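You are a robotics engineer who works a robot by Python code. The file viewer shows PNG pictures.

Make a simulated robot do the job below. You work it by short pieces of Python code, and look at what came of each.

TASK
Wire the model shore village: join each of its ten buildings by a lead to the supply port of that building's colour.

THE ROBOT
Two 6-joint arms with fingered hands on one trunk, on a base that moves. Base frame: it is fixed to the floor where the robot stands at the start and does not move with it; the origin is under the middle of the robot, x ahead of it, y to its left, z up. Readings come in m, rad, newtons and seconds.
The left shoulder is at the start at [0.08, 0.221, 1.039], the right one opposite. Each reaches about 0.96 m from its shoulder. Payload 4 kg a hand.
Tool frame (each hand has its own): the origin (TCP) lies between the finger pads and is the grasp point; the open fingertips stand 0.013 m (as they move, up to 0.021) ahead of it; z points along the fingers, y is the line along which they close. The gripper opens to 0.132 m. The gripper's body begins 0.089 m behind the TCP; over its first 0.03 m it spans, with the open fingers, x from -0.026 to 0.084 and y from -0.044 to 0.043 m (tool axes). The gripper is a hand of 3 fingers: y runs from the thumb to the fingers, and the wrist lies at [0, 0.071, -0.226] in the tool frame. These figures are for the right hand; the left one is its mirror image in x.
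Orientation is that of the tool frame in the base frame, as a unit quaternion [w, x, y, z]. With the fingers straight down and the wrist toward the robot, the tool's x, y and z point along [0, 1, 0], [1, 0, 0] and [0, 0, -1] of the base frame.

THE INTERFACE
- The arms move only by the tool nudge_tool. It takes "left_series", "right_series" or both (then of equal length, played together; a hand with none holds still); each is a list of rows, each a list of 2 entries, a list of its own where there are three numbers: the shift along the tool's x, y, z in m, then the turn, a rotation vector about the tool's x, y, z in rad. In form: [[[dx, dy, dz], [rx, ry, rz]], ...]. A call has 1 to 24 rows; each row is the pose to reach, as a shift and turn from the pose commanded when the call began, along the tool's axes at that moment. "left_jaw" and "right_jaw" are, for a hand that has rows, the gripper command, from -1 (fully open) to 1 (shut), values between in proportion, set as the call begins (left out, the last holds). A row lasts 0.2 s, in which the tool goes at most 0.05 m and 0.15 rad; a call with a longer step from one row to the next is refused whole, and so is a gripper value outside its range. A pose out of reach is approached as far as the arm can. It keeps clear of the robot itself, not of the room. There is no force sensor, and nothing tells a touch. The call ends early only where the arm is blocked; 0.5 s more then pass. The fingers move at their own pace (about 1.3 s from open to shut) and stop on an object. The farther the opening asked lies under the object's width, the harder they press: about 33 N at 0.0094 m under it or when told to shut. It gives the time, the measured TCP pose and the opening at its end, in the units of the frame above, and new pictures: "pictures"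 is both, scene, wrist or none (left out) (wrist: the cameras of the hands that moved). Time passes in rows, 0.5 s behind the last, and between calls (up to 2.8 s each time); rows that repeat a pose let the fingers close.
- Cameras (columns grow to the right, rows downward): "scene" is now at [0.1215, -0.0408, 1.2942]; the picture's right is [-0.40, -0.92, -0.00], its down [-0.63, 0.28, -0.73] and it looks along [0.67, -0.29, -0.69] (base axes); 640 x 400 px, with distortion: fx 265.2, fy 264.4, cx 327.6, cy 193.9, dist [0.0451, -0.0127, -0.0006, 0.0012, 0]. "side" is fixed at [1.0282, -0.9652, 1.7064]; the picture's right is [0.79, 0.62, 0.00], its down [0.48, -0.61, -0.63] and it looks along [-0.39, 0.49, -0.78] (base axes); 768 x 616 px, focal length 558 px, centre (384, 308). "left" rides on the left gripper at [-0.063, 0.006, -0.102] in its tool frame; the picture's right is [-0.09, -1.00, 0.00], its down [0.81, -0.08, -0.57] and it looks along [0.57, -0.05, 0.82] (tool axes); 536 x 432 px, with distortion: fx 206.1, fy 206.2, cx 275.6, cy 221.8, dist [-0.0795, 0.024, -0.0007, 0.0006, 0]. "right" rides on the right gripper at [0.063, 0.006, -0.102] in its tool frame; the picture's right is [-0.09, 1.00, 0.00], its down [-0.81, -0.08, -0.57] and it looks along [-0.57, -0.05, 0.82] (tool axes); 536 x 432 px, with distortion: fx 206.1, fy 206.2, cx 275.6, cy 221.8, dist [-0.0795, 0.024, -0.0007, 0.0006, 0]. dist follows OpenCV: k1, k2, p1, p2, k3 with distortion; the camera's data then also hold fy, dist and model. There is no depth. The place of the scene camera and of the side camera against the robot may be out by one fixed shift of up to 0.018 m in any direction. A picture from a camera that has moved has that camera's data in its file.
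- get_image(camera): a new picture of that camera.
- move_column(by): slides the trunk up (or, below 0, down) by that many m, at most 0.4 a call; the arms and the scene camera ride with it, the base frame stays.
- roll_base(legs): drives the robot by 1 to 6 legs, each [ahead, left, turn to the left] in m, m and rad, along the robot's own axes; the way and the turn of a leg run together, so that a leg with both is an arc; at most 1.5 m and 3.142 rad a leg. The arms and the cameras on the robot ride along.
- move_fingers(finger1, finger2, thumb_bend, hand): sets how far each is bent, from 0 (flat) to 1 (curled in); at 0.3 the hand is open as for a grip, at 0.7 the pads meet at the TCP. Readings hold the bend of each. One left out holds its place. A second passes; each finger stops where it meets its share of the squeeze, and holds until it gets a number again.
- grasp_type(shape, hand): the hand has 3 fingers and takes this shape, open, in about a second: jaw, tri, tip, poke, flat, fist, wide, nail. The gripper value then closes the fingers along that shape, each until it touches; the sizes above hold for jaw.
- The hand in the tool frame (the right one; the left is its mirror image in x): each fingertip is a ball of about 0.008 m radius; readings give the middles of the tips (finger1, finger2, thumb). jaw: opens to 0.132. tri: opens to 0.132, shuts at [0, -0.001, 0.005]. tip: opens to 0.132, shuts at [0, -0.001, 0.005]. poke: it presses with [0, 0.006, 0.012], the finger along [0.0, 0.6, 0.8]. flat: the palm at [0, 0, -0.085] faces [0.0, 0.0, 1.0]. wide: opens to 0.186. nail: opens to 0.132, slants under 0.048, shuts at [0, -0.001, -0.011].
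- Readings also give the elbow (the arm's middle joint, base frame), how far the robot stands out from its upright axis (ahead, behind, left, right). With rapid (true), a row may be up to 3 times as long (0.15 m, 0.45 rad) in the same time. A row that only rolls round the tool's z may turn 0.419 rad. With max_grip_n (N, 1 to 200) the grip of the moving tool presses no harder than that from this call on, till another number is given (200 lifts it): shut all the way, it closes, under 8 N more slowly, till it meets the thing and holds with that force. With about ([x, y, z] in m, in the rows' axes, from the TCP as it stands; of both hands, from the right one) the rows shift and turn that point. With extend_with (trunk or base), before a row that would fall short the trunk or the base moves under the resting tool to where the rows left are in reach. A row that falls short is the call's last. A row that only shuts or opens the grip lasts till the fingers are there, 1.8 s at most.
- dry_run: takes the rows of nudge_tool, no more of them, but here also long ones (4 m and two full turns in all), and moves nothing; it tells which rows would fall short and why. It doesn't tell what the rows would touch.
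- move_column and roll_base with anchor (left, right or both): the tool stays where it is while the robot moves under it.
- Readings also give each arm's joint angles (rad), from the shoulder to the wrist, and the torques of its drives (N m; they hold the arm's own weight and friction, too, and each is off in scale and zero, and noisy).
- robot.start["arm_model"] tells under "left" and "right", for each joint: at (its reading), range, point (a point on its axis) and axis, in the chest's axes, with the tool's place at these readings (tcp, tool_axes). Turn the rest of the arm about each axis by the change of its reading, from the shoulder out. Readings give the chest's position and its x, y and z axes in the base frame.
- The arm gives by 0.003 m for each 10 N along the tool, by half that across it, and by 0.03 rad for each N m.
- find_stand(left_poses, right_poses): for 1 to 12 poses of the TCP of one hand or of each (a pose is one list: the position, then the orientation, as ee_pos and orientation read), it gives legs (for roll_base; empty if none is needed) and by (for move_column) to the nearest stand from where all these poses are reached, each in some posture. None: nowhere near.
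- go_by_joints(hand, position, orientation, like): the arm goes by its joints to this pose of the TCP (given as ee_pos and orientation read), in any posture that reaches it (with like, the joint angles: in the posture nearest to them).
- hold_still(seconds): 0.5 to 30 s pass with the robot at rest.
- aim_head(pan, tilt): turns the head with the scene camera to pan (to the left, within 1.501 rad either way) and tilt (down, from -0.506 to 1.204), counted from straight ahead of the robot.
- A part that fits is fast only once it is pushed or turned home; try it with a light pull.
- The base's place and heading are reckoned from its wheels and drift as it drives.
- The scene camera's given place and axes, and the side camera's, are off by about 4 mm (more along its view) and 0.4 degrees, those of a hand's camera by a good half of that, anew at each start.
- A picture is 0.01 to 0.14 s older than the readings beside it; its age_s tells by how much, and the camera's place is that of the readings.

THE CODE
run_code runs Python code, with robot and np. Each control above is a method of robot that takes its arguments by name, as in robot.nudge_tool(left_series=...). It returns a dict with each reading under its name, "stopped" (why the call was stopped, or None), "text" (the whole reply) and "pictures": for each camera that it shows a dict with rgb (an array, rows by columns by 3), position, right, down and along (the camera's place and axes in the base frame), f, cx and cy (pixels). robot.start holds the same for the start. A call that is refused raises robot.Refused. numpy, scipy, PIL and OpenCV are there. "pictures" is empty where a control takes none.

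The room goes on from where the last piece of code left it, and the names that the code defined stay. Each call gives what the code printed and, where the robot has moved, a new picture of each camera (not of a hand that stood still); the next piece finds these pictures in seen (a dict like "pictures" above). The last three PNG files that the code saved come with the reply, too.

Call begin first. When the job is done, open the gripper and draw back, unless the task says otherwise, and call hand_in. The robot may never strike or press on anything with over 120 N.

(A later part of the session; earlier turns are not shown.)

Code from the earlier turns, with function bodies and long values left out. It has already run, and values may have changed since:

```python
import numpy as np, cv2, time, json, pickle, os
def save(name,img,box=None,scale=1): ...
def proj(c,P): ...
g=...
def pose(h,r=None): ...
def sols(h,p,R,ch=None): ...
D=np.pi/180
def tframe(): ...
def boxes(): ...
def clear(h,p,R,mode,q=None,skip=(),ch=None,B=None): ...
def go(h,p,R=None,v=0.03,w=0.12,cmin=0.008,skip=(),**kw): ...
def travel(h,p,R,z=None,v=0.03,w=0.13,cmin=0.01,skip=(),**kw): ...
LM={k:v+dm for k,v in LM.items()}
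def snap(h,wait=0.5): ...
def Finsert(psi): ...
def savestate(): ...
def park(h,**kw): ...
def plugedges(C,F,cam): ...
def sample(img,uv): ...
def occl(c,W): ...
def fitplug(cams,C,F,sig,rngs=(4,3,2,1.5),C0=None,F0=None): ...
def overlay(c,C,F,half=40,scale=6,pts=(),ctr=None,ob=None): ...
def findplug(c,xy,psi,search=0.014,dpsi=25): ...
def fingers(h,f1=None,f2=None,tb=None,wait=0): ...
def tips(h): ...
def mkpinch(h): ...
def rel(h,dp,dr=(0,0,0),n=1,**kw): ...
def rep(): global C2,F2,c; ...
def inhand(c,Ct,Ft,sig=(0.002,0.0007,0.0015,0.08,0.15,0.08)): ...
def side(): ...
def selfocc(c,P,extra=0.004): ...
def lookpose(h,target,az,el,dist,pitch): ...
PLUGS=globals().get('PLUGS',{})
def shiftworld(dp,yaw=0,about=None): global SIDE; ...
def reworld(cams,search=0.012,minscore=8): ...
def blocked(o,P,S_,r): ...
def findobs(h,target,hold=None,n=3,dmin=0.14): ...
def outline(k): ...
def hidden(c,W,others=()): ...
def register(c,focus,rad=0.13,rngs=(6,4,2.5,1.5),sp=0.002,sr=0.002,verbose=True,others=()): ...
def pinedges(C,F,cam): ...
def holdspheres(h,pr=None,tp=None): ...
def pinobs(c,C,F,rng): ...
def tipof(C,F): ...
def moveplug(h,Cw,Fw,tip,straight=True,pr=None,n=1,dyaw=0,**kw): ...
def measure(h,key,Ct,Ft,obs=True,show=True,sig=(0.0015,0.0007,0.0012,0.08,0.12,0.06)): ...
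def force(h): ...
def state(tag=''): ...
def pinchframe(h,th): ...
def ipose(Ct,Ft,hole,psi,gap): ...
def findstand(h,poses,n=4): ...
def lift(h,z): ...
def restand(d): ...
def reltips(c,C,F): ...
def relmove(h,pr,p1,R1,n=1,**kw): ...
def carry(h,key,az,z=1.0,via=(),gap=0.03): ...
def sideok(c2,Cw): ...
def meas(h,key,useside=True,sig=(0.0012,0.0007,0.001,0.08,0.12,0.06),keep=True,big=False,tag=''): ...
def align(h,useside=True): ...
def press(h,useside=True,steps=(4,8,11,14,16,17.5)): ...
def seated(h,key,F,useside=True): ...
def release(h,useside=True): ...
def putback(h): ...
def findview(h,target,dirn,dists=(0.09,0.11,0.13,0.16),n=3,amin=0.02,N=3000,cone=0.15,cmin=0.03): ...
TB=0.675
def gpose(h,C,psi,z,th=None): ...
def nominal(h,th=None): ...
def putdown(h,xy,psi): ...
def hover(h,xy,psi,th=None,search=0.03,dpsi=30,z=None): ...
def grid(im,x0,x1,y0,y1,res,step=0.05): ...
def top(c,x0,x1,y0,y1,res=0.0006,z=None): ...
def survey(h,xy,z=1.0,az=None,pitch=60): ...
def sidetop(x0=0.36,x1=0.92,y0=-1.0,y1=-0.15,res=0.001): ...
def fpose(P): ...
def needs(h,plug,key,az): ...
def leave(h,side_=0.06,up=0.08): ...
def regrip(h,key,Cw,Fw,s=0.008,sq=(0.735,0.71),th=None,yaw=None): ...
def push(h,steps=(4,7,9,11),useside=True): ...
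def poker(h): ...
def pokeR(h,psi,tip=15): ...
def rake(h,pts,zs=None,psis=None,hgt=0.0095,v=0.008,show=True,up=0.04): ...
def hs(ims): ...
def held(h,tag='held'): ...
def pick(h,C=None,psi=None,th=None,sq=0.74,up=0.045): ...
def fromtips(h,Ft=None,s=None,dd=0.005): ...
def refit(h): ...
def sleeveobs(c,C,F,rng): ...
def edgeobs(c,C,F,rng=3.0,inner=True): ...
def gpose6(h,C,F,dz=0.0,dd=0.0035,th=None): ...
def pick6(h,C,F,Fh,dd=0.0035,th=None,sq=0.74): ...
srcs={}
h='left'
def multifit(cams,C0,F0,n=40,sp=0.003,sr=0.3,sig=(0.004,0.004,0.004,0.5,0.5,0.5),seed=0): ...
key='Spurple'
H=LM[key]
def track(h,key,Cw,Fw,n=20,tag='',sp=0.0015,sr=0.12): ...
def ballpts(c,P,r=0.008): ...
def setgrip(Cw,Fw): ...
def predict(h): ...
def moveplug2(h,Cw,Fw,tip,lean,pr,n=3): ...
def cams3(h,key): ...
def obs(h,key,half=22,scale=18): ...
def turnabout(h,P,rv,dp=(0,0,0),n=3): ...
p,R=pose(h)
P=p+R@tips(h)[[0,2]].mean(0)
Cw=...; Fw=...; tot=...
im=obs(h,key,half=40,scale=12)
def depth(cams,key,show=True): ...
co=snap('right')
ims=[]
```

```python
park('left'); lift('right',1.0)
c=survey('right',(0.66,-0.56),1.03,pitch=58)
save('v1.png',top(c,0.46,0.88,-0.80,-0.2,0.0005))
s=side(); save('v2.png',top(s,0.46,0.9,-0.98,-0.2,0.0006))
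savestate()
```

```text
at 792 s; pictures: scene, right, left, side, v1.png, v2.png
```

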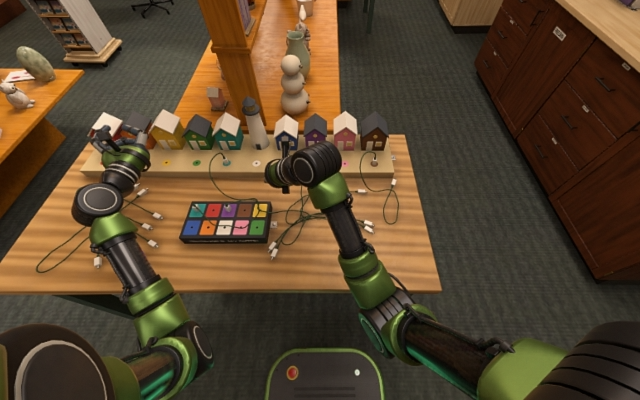

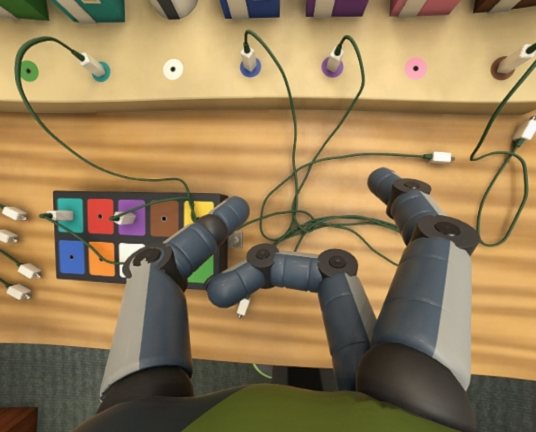

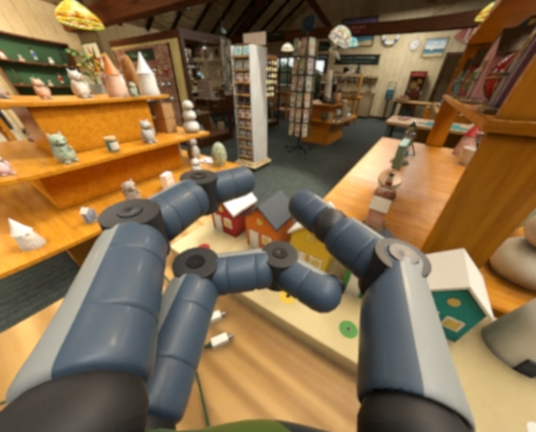

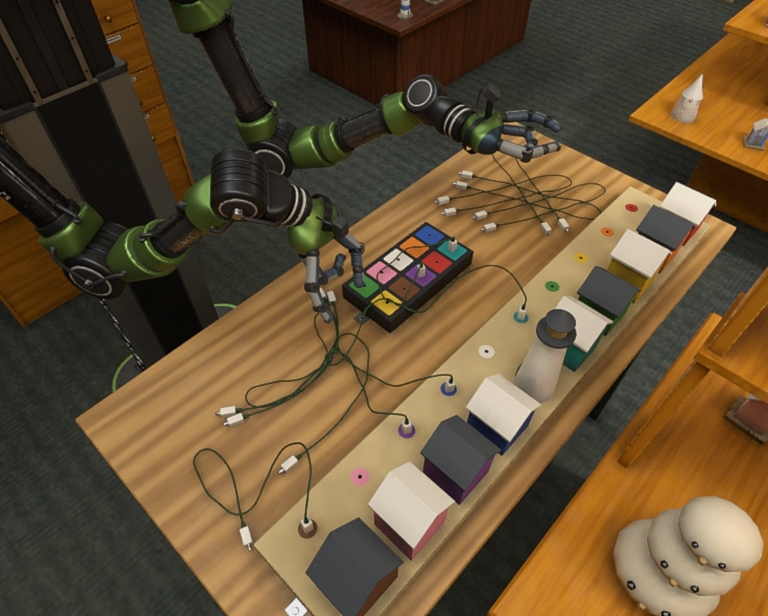

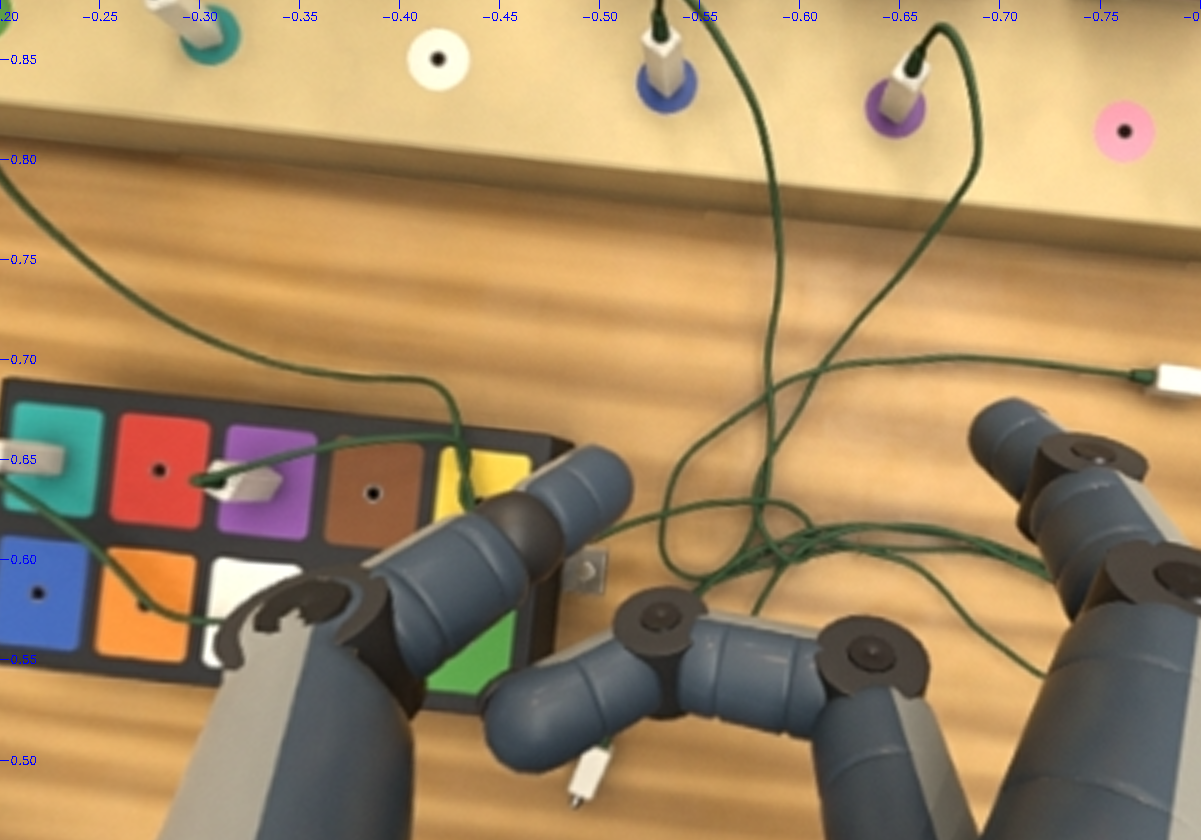

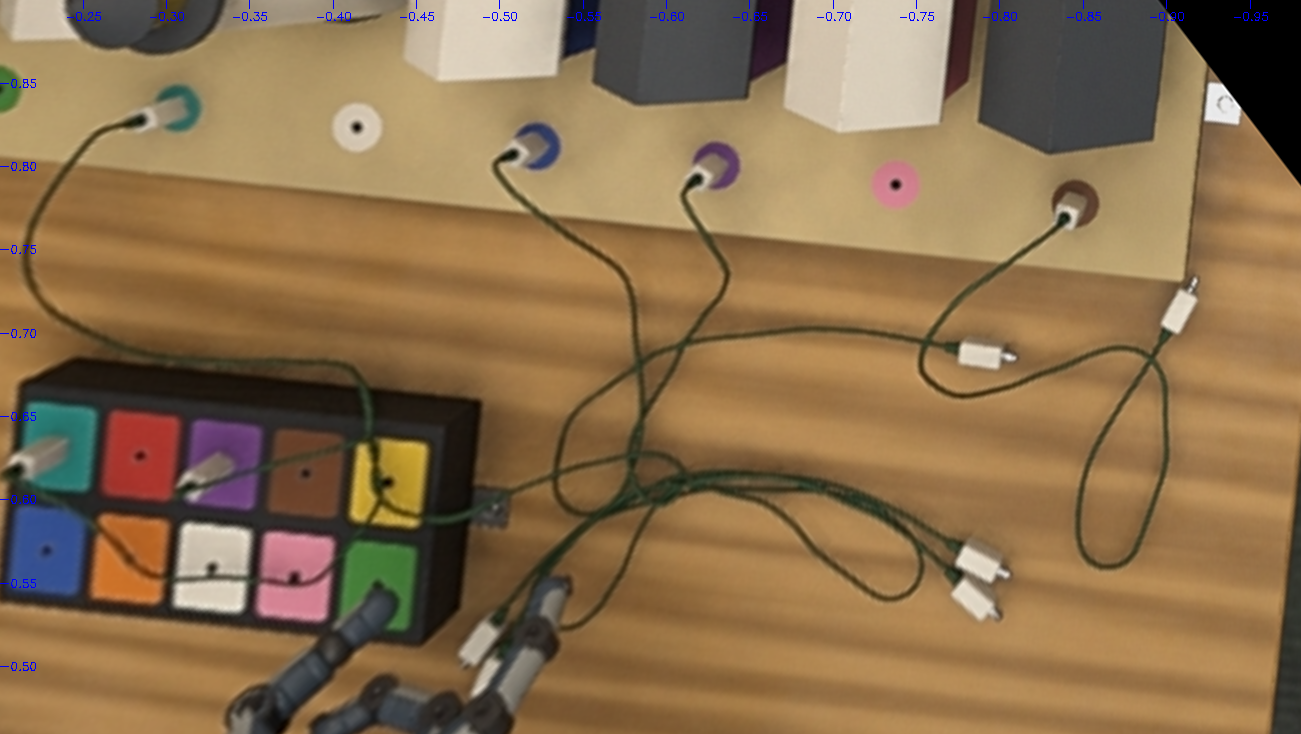

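```python
h='right'
c=survey(h,(0.69,-0.87),0.99,pitch=58)
C,psi,F,info=findplug(c,(0.715,-0.91),-25*D,0.015,20); print(C,psi/D,info['score']); PLUGS['F2']=(C,psi)
C_,psi_,F_,info=findplug(c,(0.688,-0.79),-92*D,0.015,20); print(C_,psi_/D,info['score']); PLUGS['E1']=(C_,psi_)
save('v1.png',top(c,0.54,0.82,-0.98,-0.68,0.0004))
for az in (-10,0,10,20,30): print(az,findstand(h,needs(h,'F2','Sbrown',az),2))
```

```text
[ 0.7181 -0.9075  0.857 ] -28.363688117033433 162.11785888671875
[ 0.6924 -0.7881  0.857 ] -99.6642779262823 117.12106323242188
-10 [(-0.219, 0.33, array([-0.09 ,  0.199, -0.   ]), 1.361), (-0.216, 0.34, array([-0.029,  0.299,  0.   ]), 1.361)]
0 [(-0.225, 0.35, array([-0.029,  0.299,  0.   ]), 1.361), (-0.219, 0.33, array([-0.09 ,  0.199, -0.   ]), 1.361)]
10 [(-0.225, 0.38, array([-0.029,  0.299,  0.   ]), 1.361), (-0.219, 0.33, array([-0.09 ,  0.199, -0.   ]), 1.361)]
20 [(-0.225, 0.38, array([-0.029,  0.299,  0.   ]), 1.361), (-0.219, 0.34, array([0.003, 0.298, 0.   ]), 1.361)]
30 [(-0.225, 0.38, array([-0.029,  0.299,  0.   ]), 1.361), (-0.219, 0.34, array([0.003, 0.298, 0.   ]), 1.361)]
at 795 s; pictures: scene, right, side, v1.png
```

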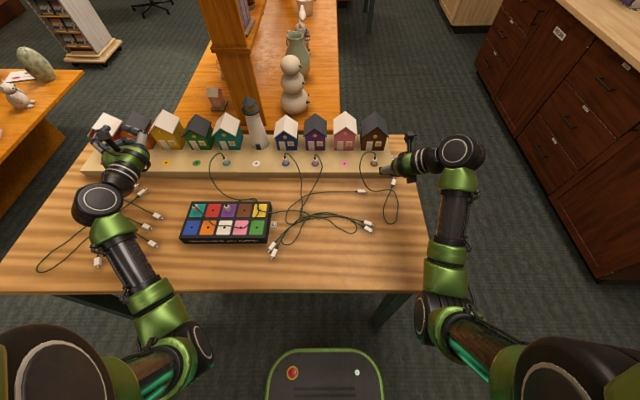

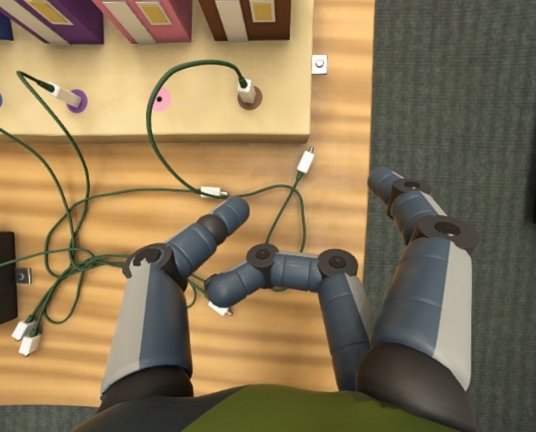

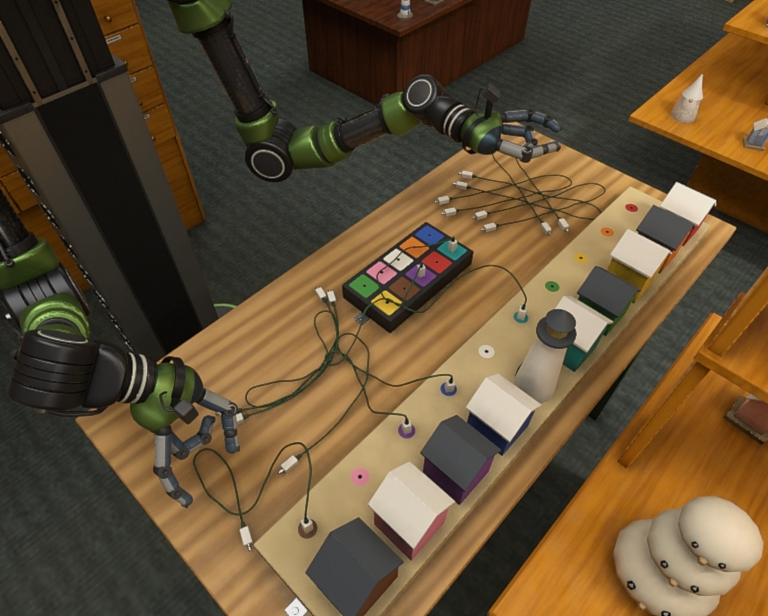

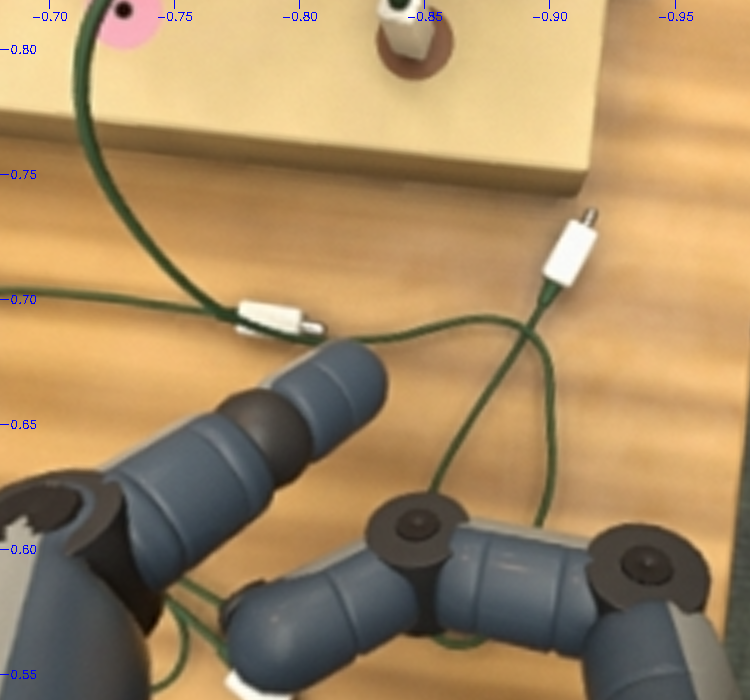

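```python
print(srcs['park'][1]); print(srcs['shiftworld'][1])
park('right'); restand([-0.029,0.299,0])
c=survey('right',(0.66,-0.40),1.03,pitch=58); reworld([c],0.014); reworld([c],0.004)
print(LM['Sbrown'],PLUGS['F2'])
```

```text
Traceback (most recent call last):
  File "code123", line 1, in <module>
    print(srcs['park'][1]); print(srcs['shiftworld'][1])
          ~~~~^^^^^^^^
KeyError: 'park'
at 795 s; pictures: none, as the robot has not moved
```

```python
park('right'); restand([-0.029,0.299,0])
c=survey('right',(0.66,-0.40),1.03,pitch=58); reworld([c],0.014); reworld([c],0.004)
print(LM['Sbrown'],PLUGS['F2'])
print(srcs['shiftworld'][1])
```

```text
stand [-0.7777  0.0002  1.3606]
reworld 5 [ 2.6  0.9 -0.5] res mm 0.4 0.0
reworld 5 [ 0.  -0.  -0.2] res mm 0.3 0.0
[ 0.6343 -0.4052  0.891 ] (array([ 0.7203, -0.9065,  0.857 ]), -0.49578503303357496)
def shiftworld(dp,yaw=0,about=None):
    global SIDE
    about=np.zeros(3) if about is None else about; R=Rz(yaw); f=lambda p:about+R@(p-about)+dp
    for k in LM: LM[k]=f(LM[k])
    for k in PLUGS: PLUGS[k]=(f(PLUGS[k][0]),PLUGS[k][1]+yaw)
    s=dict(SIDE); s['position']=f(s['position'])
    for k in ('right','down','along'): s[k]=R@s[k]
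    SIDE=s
at 807 s; pictures: scene, right, left, side
```

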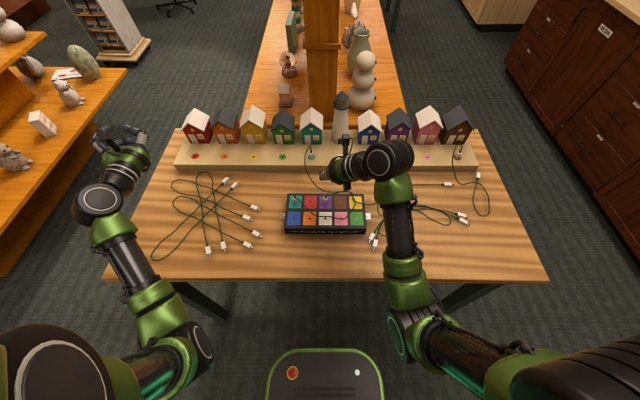

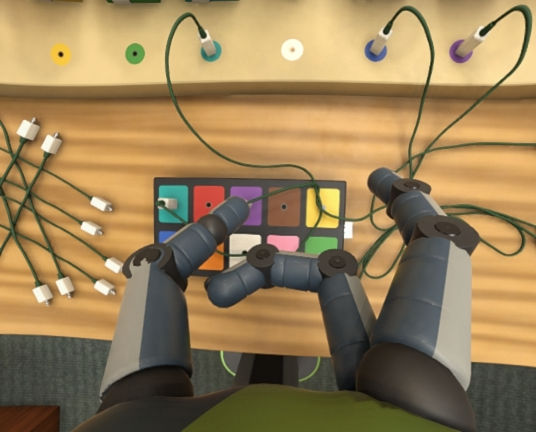

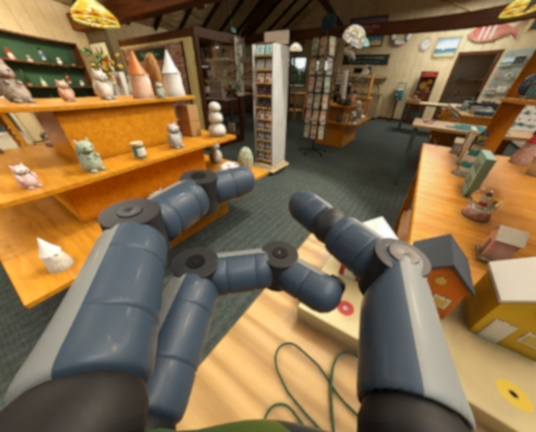

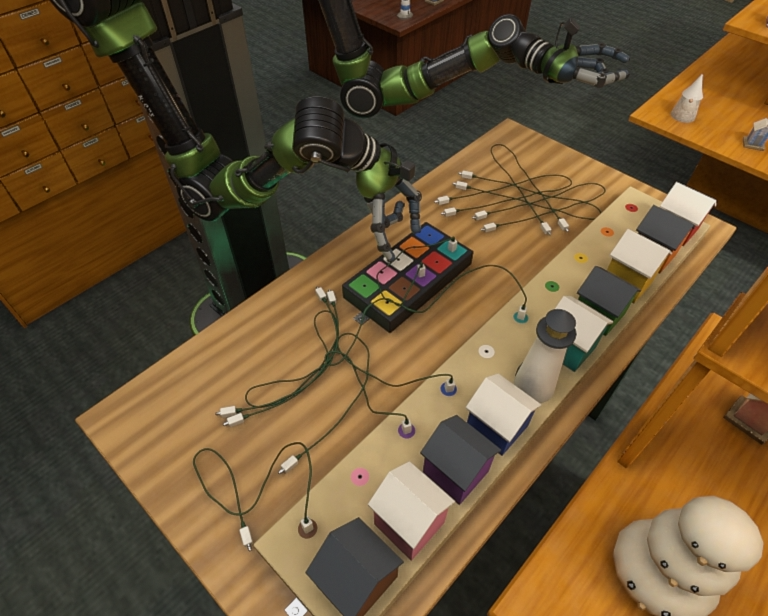

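```python
h='right'
C,psi=hover(h,*PLUGS['F2'],search=0.012,dpsi=10)
p,R=gpose(h,C,psi,0.0104); print(clear(h,p,R,'pinch',skip=('table',)))
pick(h)
```

```text
plug [ 0.7167 -0.9056  0.857 ] -35.2 rms 0.78 score 149
(0.0019263844508347235, 'base', 3)
Traceback (most recent call last):
  File "code125", line 4, in <module>
    pick(h)
    ~~~~^^^
RuntimeError: grasp too close: (0.0017892771629618824, 'base', 3)
at 817 s; pictures: scene, right, side
```

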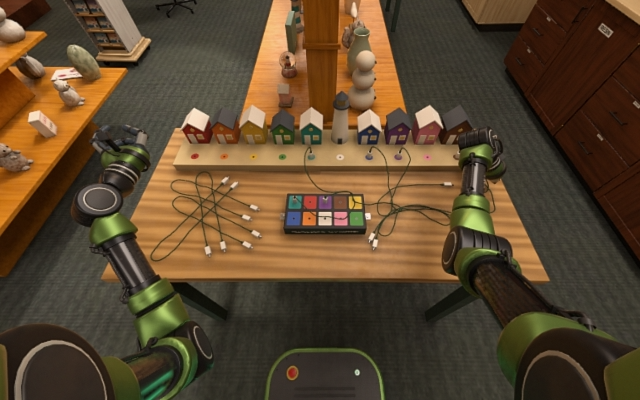

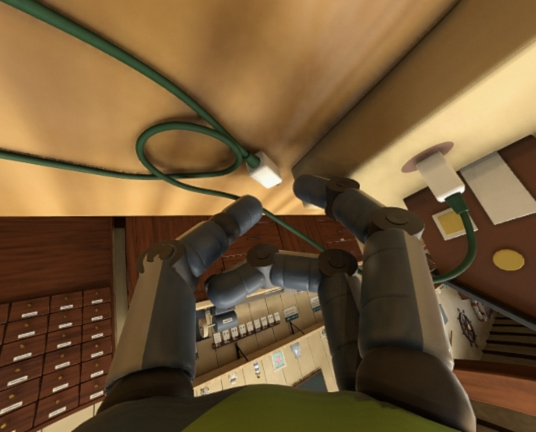

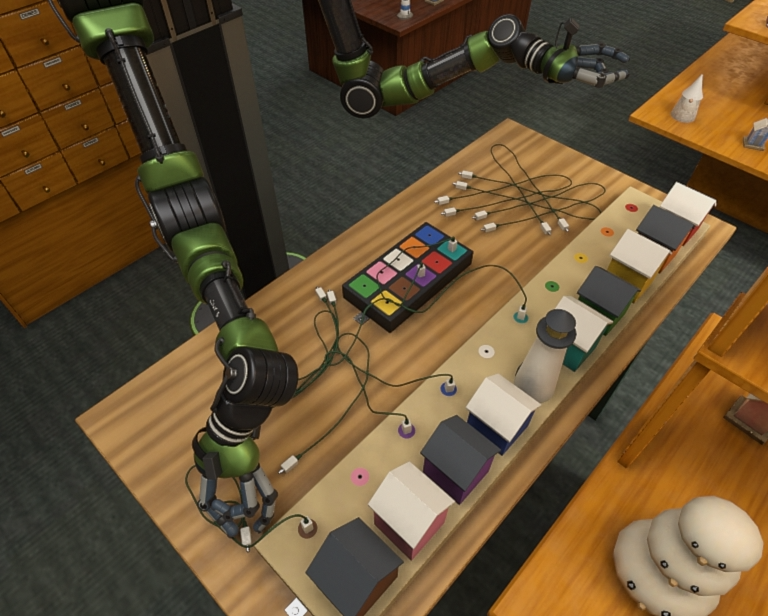

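```python
c=snap(h); save('v1.png',cv2.resize(c['rgb'][60:330,100:500],None,fx=3.2,fy=3.2,interpolation=cv2.INTER_CUBIC))
s=side(); save('v2.png',cv2.resize(s['rgb'][420:600,160:340],None,fx=5,fy=5,interpolation=cv2.INTER_CUBIC))
C1_,psi1,F,info=findplug(c,C,psi,0.006,10); print(C1_,psi1/D)
print([b for b in boxes() if b[0]=='base'], tframe())
```

```text
[ 0.7162 -0.9058  0.857 ] -36.374680927984265
[('base', [-0.042, -0.535, 0.851], [0.15, 0.535, 0.8854910884846857])] (array([ 0.8383, -0.3788,  0.    ]), array([[ 0.9943,  0.1063,  0.    ],
       [-0.1063,  0.9943,  0.    ],
       [ 0.    ,  0.    ,  1.    ]]))
at 817 s; pictures: scene, side, v1.png, v2.png
```

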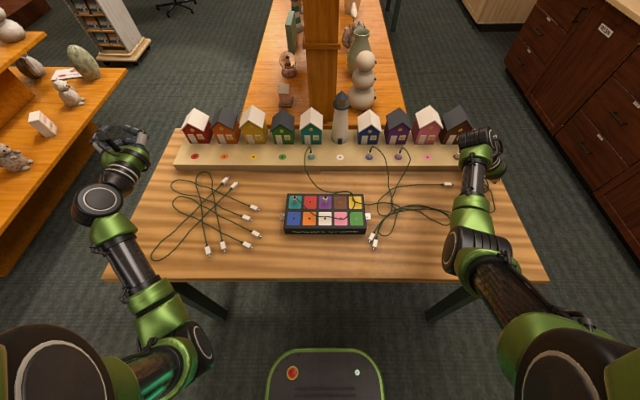

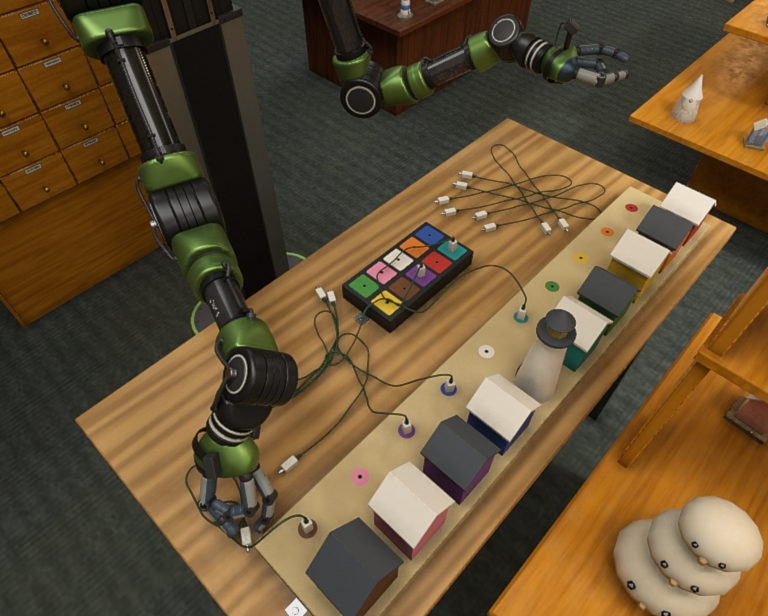

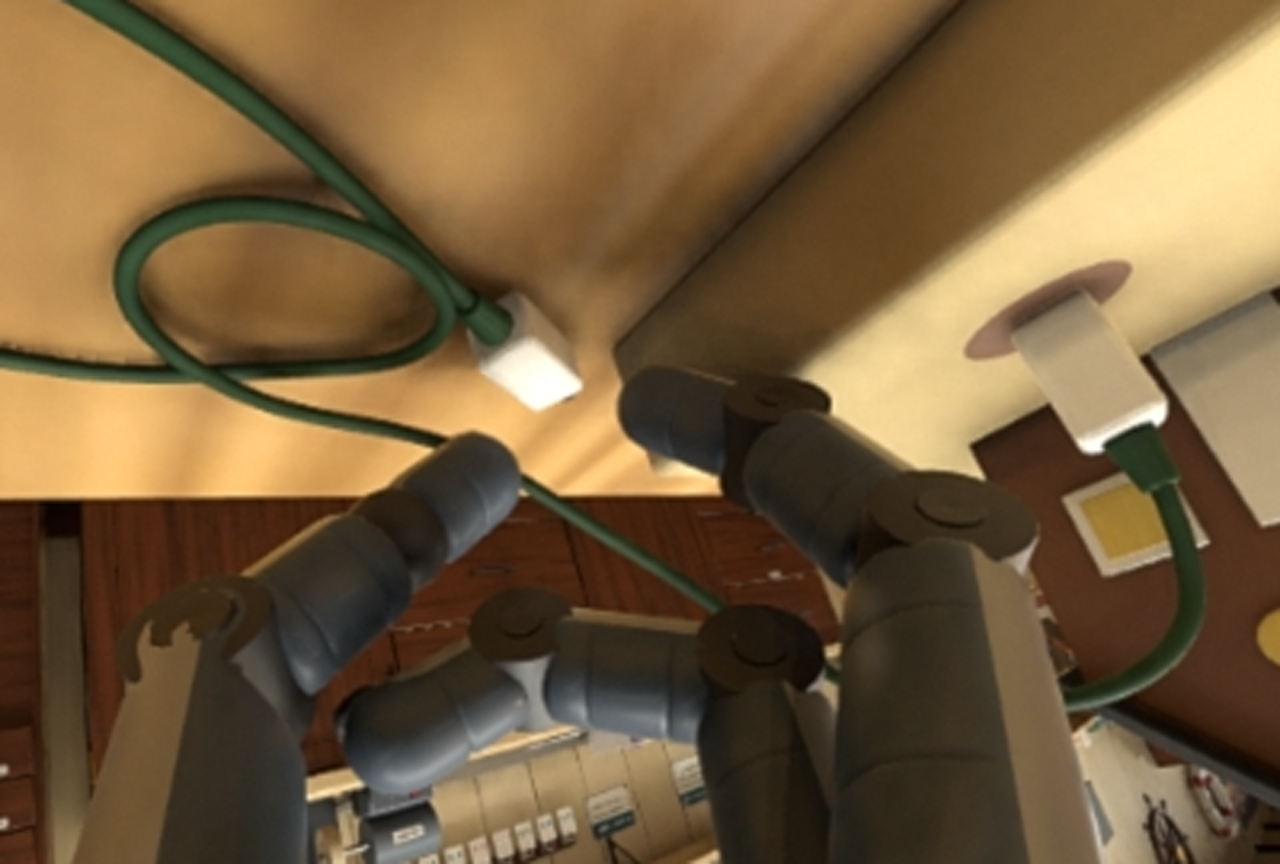

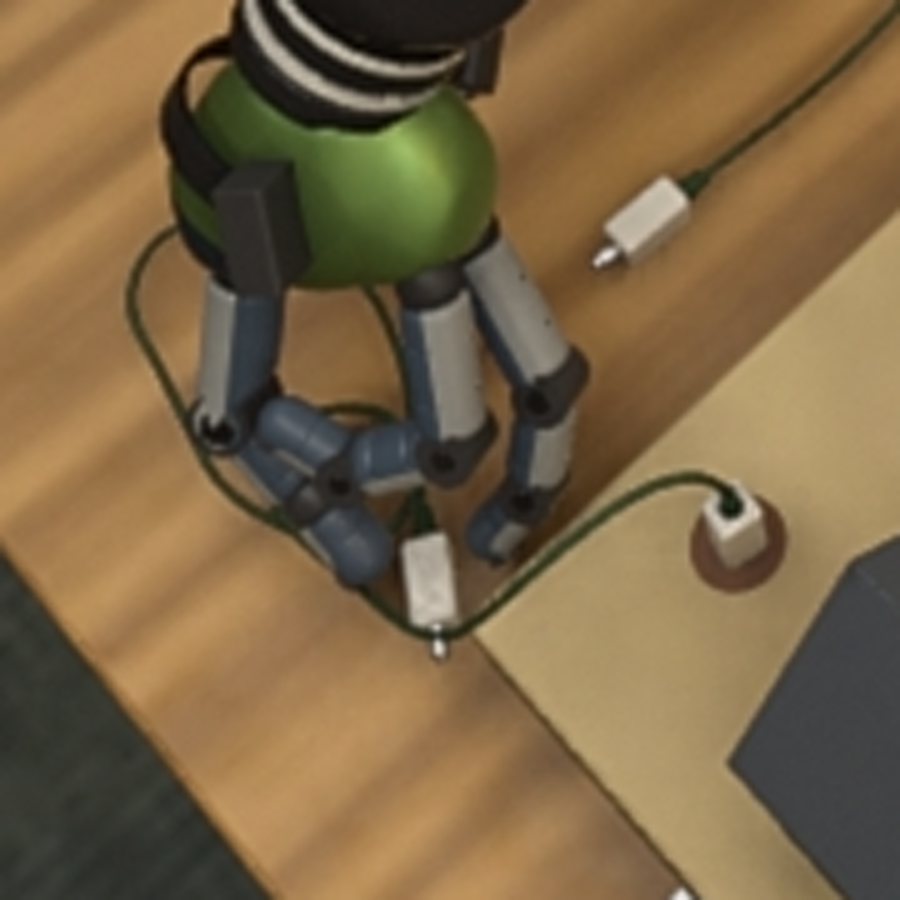

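```python
src=srcs['pick'][1].replace("def pick(h,C=None,psi=None,th=None,sq=0.74,up=0.045):","def pick(h,C=None,psi=None,th=None,sq=0.74,up=0.045,cmin=0.002):").replace("if cl[0]<0.002:","if cl[0]<cmin:").replace("v=0.015,cmin=0.002)","v=0.015,cmin=cmin)")
open('/workdir/lib26.py','w').write(src+'\n'); exec(src)
fingers(h,0.645,None,TB); print(tips(h))
pick(h,C1_,psi1,cmin=0.0)
```

```text
[[ 0.0117  0.0179  0.0049]
 [-0.0119 -0.0215 -0.0438]
 [ 0.001  -0.0142  0.0043]]
tips [[-1.7, -16.9, -3.9], [-4.5, 17.0, -4.0]] err 1.5 1.3 -0.6
held gap 23.5 dev [-1.2  1.9  1.1] [ 5.5 -0.  -6.2] rms 0.42 tips [[-7.1, -12.1, -4.8], [-6.3, 11.4, -5.8]]
at 826 s; pictures: scene, right, side, p.png
```

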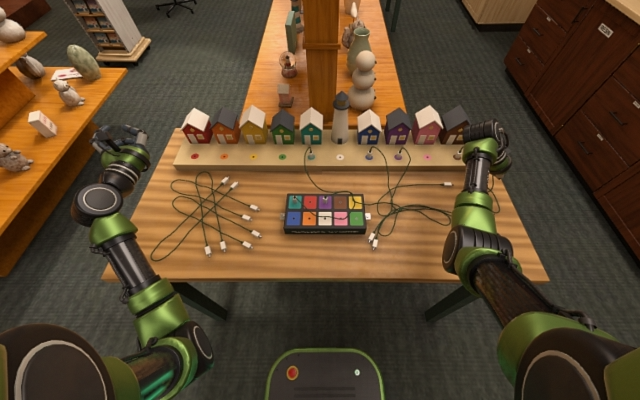

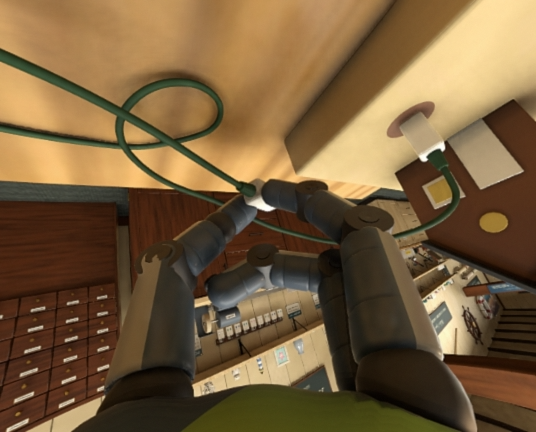

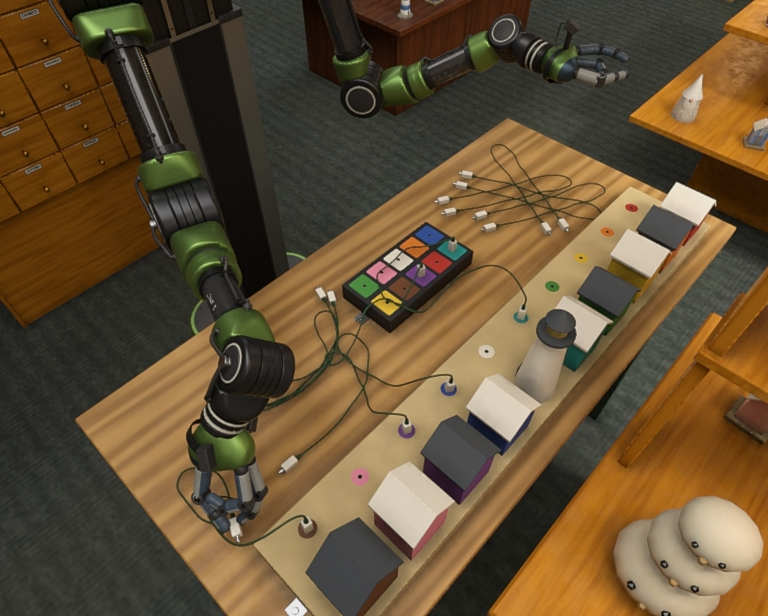

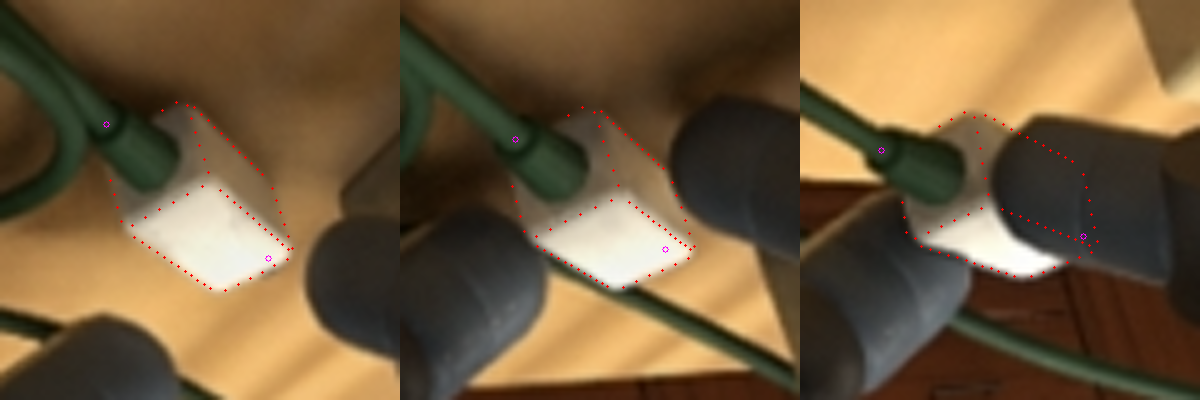

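```python
p,R=pose(h); go(h,[p[0]-0.04,p[1]+0.02,0.96],v=0.015,cmin=0.003)
go(h,[0.67,-0.80,1.08],v=0.025)
key='Sbrown'; H=LM[key]
for az in (0,10,20,30):
    p,R=ipose(g.Ct,g.Ft,H,az*D,-0.0095); print(az,[round(m,2) for m,q in sols(h,p,R) if q[5]<0],clear(h,p,R,'pinch'),clear(h,p,R,'pinch',skip=('supply',)))
s=side(); save('v2.png',cv2.resize(s['rgb'][250:600,140:480],None,fx=3,fy=3,interpolation=cv2.INTER_CUBIC))
```

```text
Traceback (most recent call last):
  File "code128", line 2, in <module>
    go(h,[0.67,-0.80,1.08],v=0.025)
    ~~^^^^^^^^^^^^^^^^^^^^^^^^^^^^^
RuntimeError: path refused: {'m': -0.065, 'c': (0.0976, 'base', 0), 'a': 0.343, 'q': array([ 0.1923,  0.6138,  0.    ,  1.6727, -0.8726, -2.0721, -1.0584])}
at 827 s; pictures: scene, right, side
```

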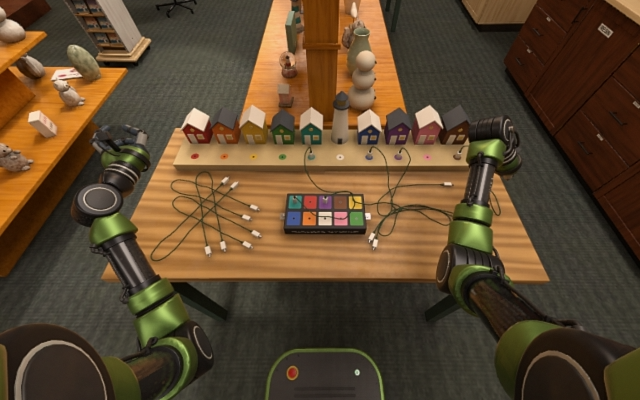

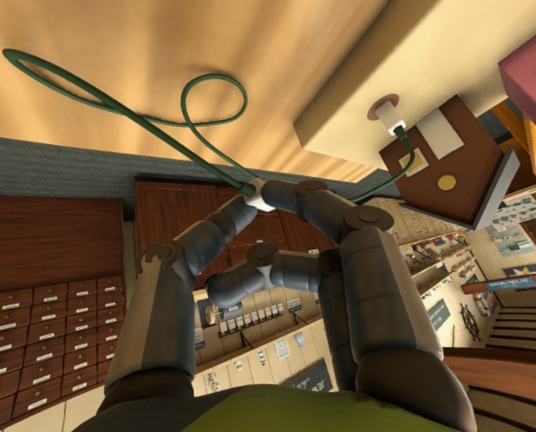

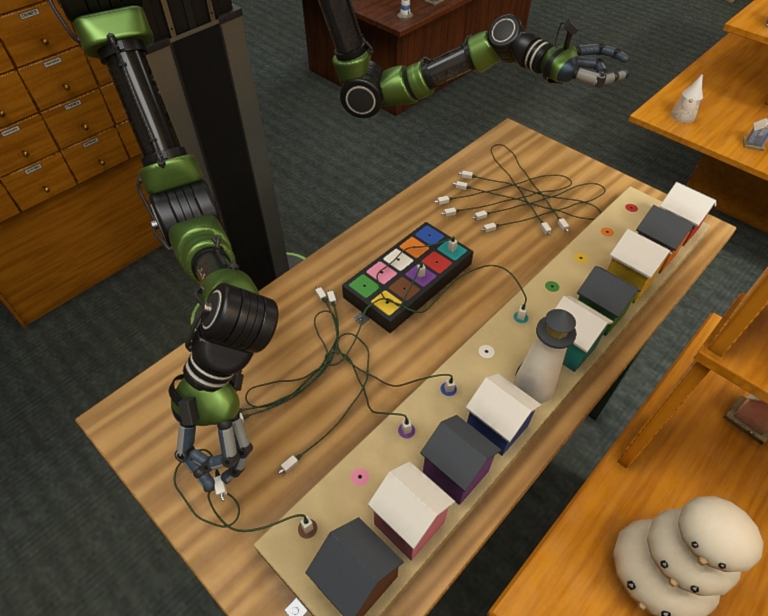

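```python
key='Sbrown'; H=LM[key]
for az in (0,10,20,30):
    p,R=ipose(g.Ct,g.Ft,H,az*D,-0.0095); print(az,[round(m,2) for m,q in sols(h,p,R) if q[5]<0],clear(h,p,R,'pinch'),clear(h,p,R,'pinch',skip=('supply',)))
p,R=ipose(g.Ct,g.Ft,H,0*D,0.03)
travel(h,[0.68,-0.72,1.09],R,z=1.0,cmin=0.02)
s=side(); save('v2.png',cv2.resize(s['rgb'][250:600,140:480],None,fx=3,fy=3,interpolation=cv2.INTER_CUBIC))
```

```text
0 [0.66] (0.003118709192884048, 'supply', 2) (0.01551773246540172, 'Spurple', 17)
10 [0.72] (0.003118709192884048, 'supply', 2) (0.020741352162583437, 'Spurple', 16)
20 [0.64] (0.003118709192884048, 'supply', 2) (0.02488584552399773, 'Spurple', 16)
30 [0.44] (0.003118709192884048, 'supply', 2) (0.028575936488003488, 'Spurple', 15)
at 834 s; pictures: scene, right, side, v2.png
```

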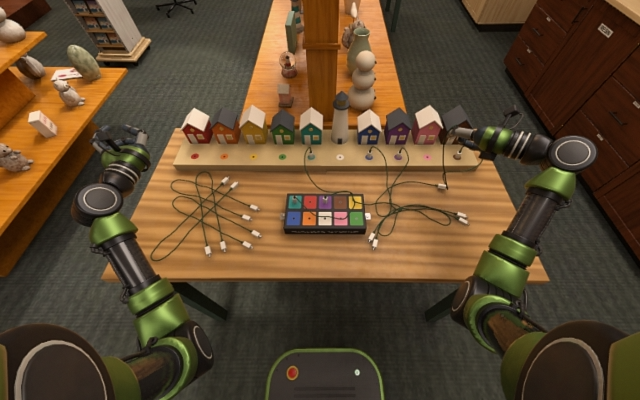

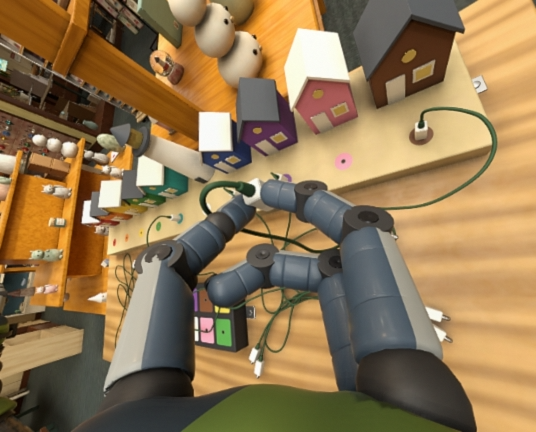

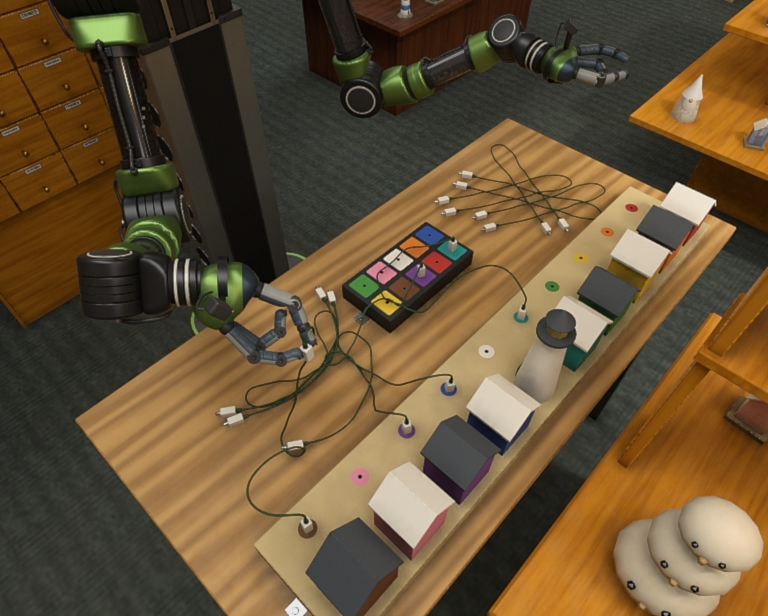

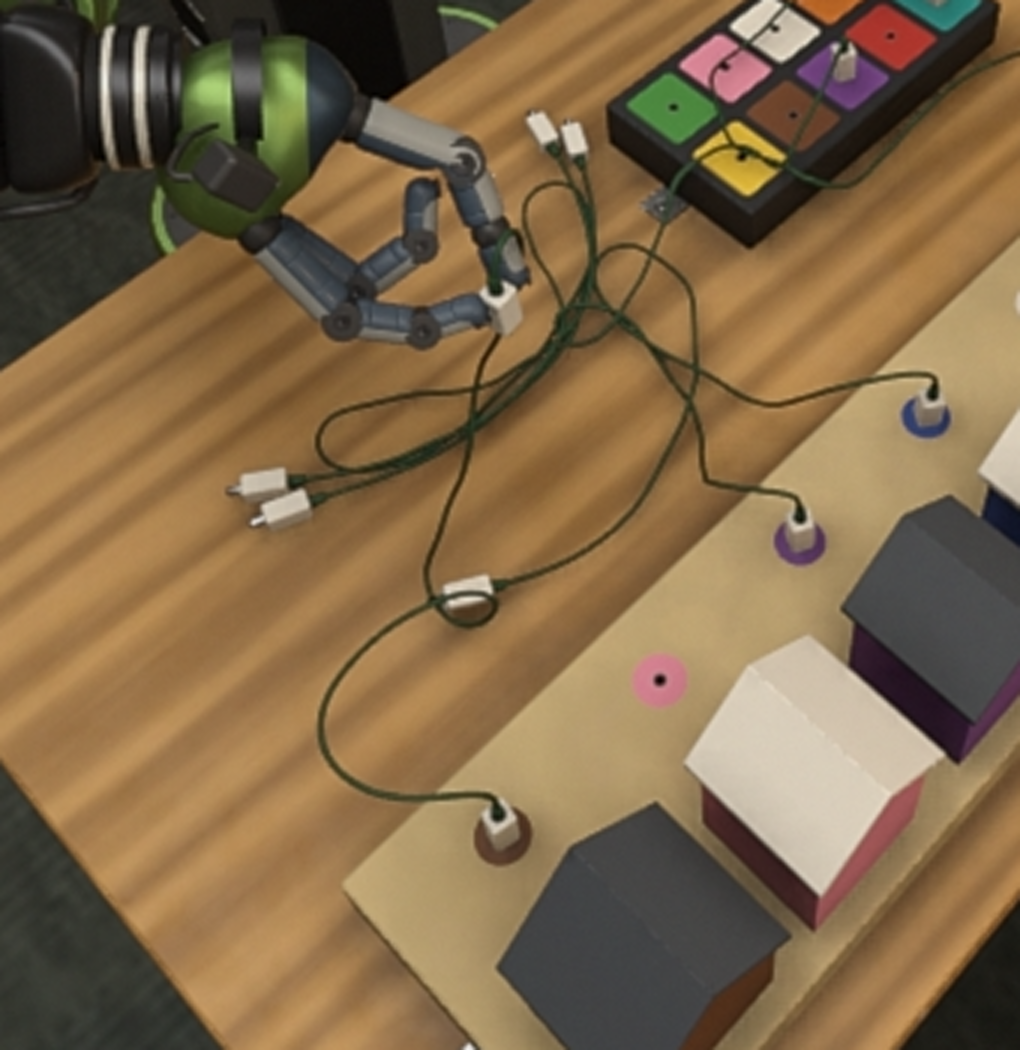

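```python
p,R=pose(h); go(h,[0.70,-0.72,1.21],v=0.02)
s=side(); save('v2.png',cv2.resize(s['rgb'][250:600,140:480],None,fx=3,fy=3,interpolation=cv2.INTER_CUBIC))
```

```text
at 841 s; pictures: scene, right, side, v2.png
```

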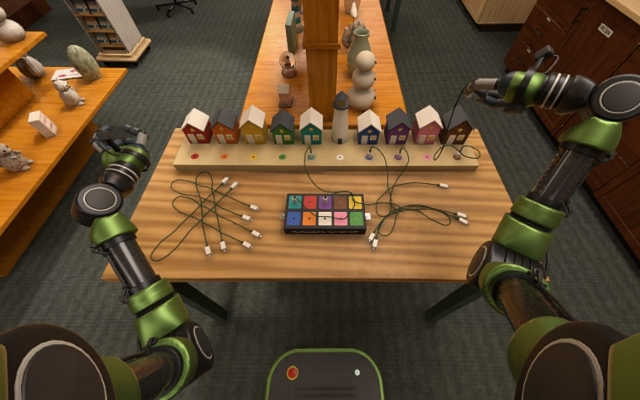

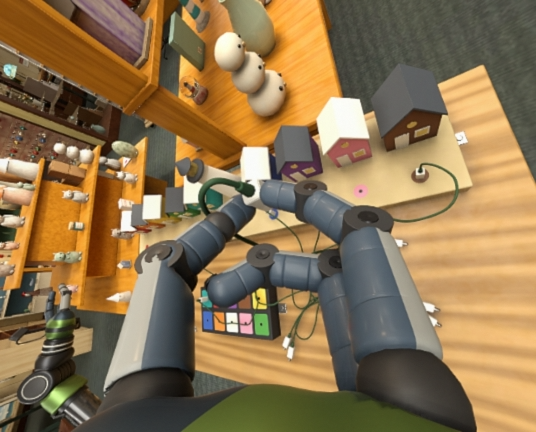

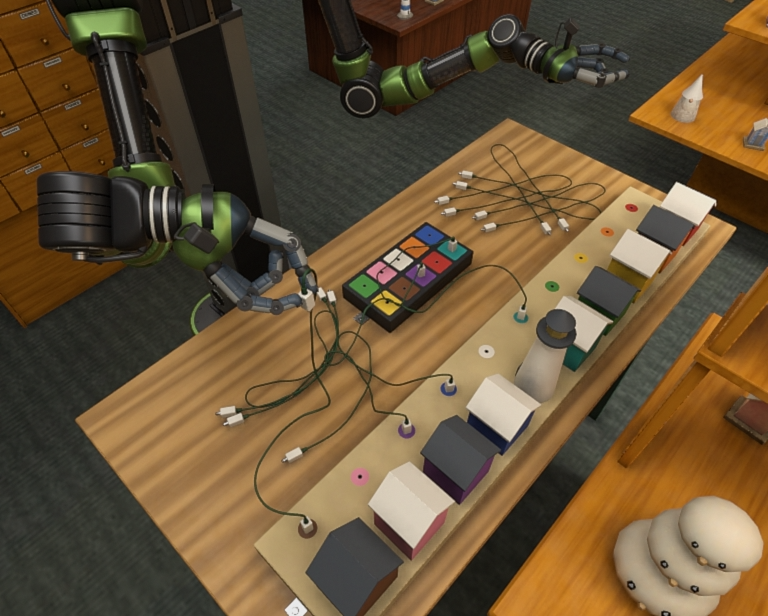

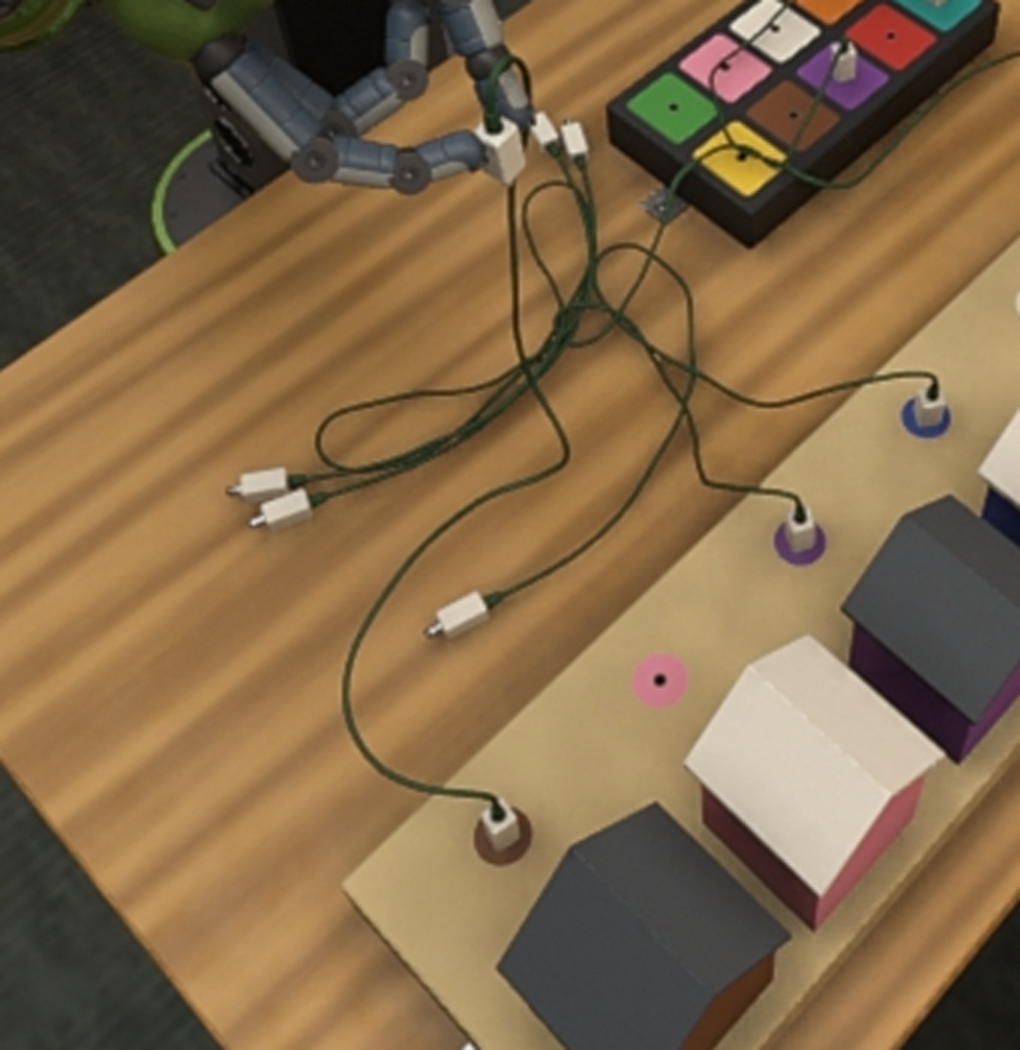

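```python
p,R=ipose(g.Ct,g.Ft,H,5*D,0.06); g.key=key; g.az=5*D
go(h,[0.70,-0.52,1.06],v=0.025); go(h,p,R,v=0.02)
im=held(h)
s=side(); save('v2.png',cv2.resize(s['rgb'][200:560,220:500],None,fx=3,fy=3,interpolation=cv2.INTER_CUBIC))
```

```text
held gap 24.5 dev [-1.   1.4  0.1] [ 0.6 -0.4  4.4] rms 0.74 tips [[-7.5, -12.2, -4.6], [-4.2, 12.0, -4.6]]
at 847 s; pictures: scene, right, side, v2.png
```

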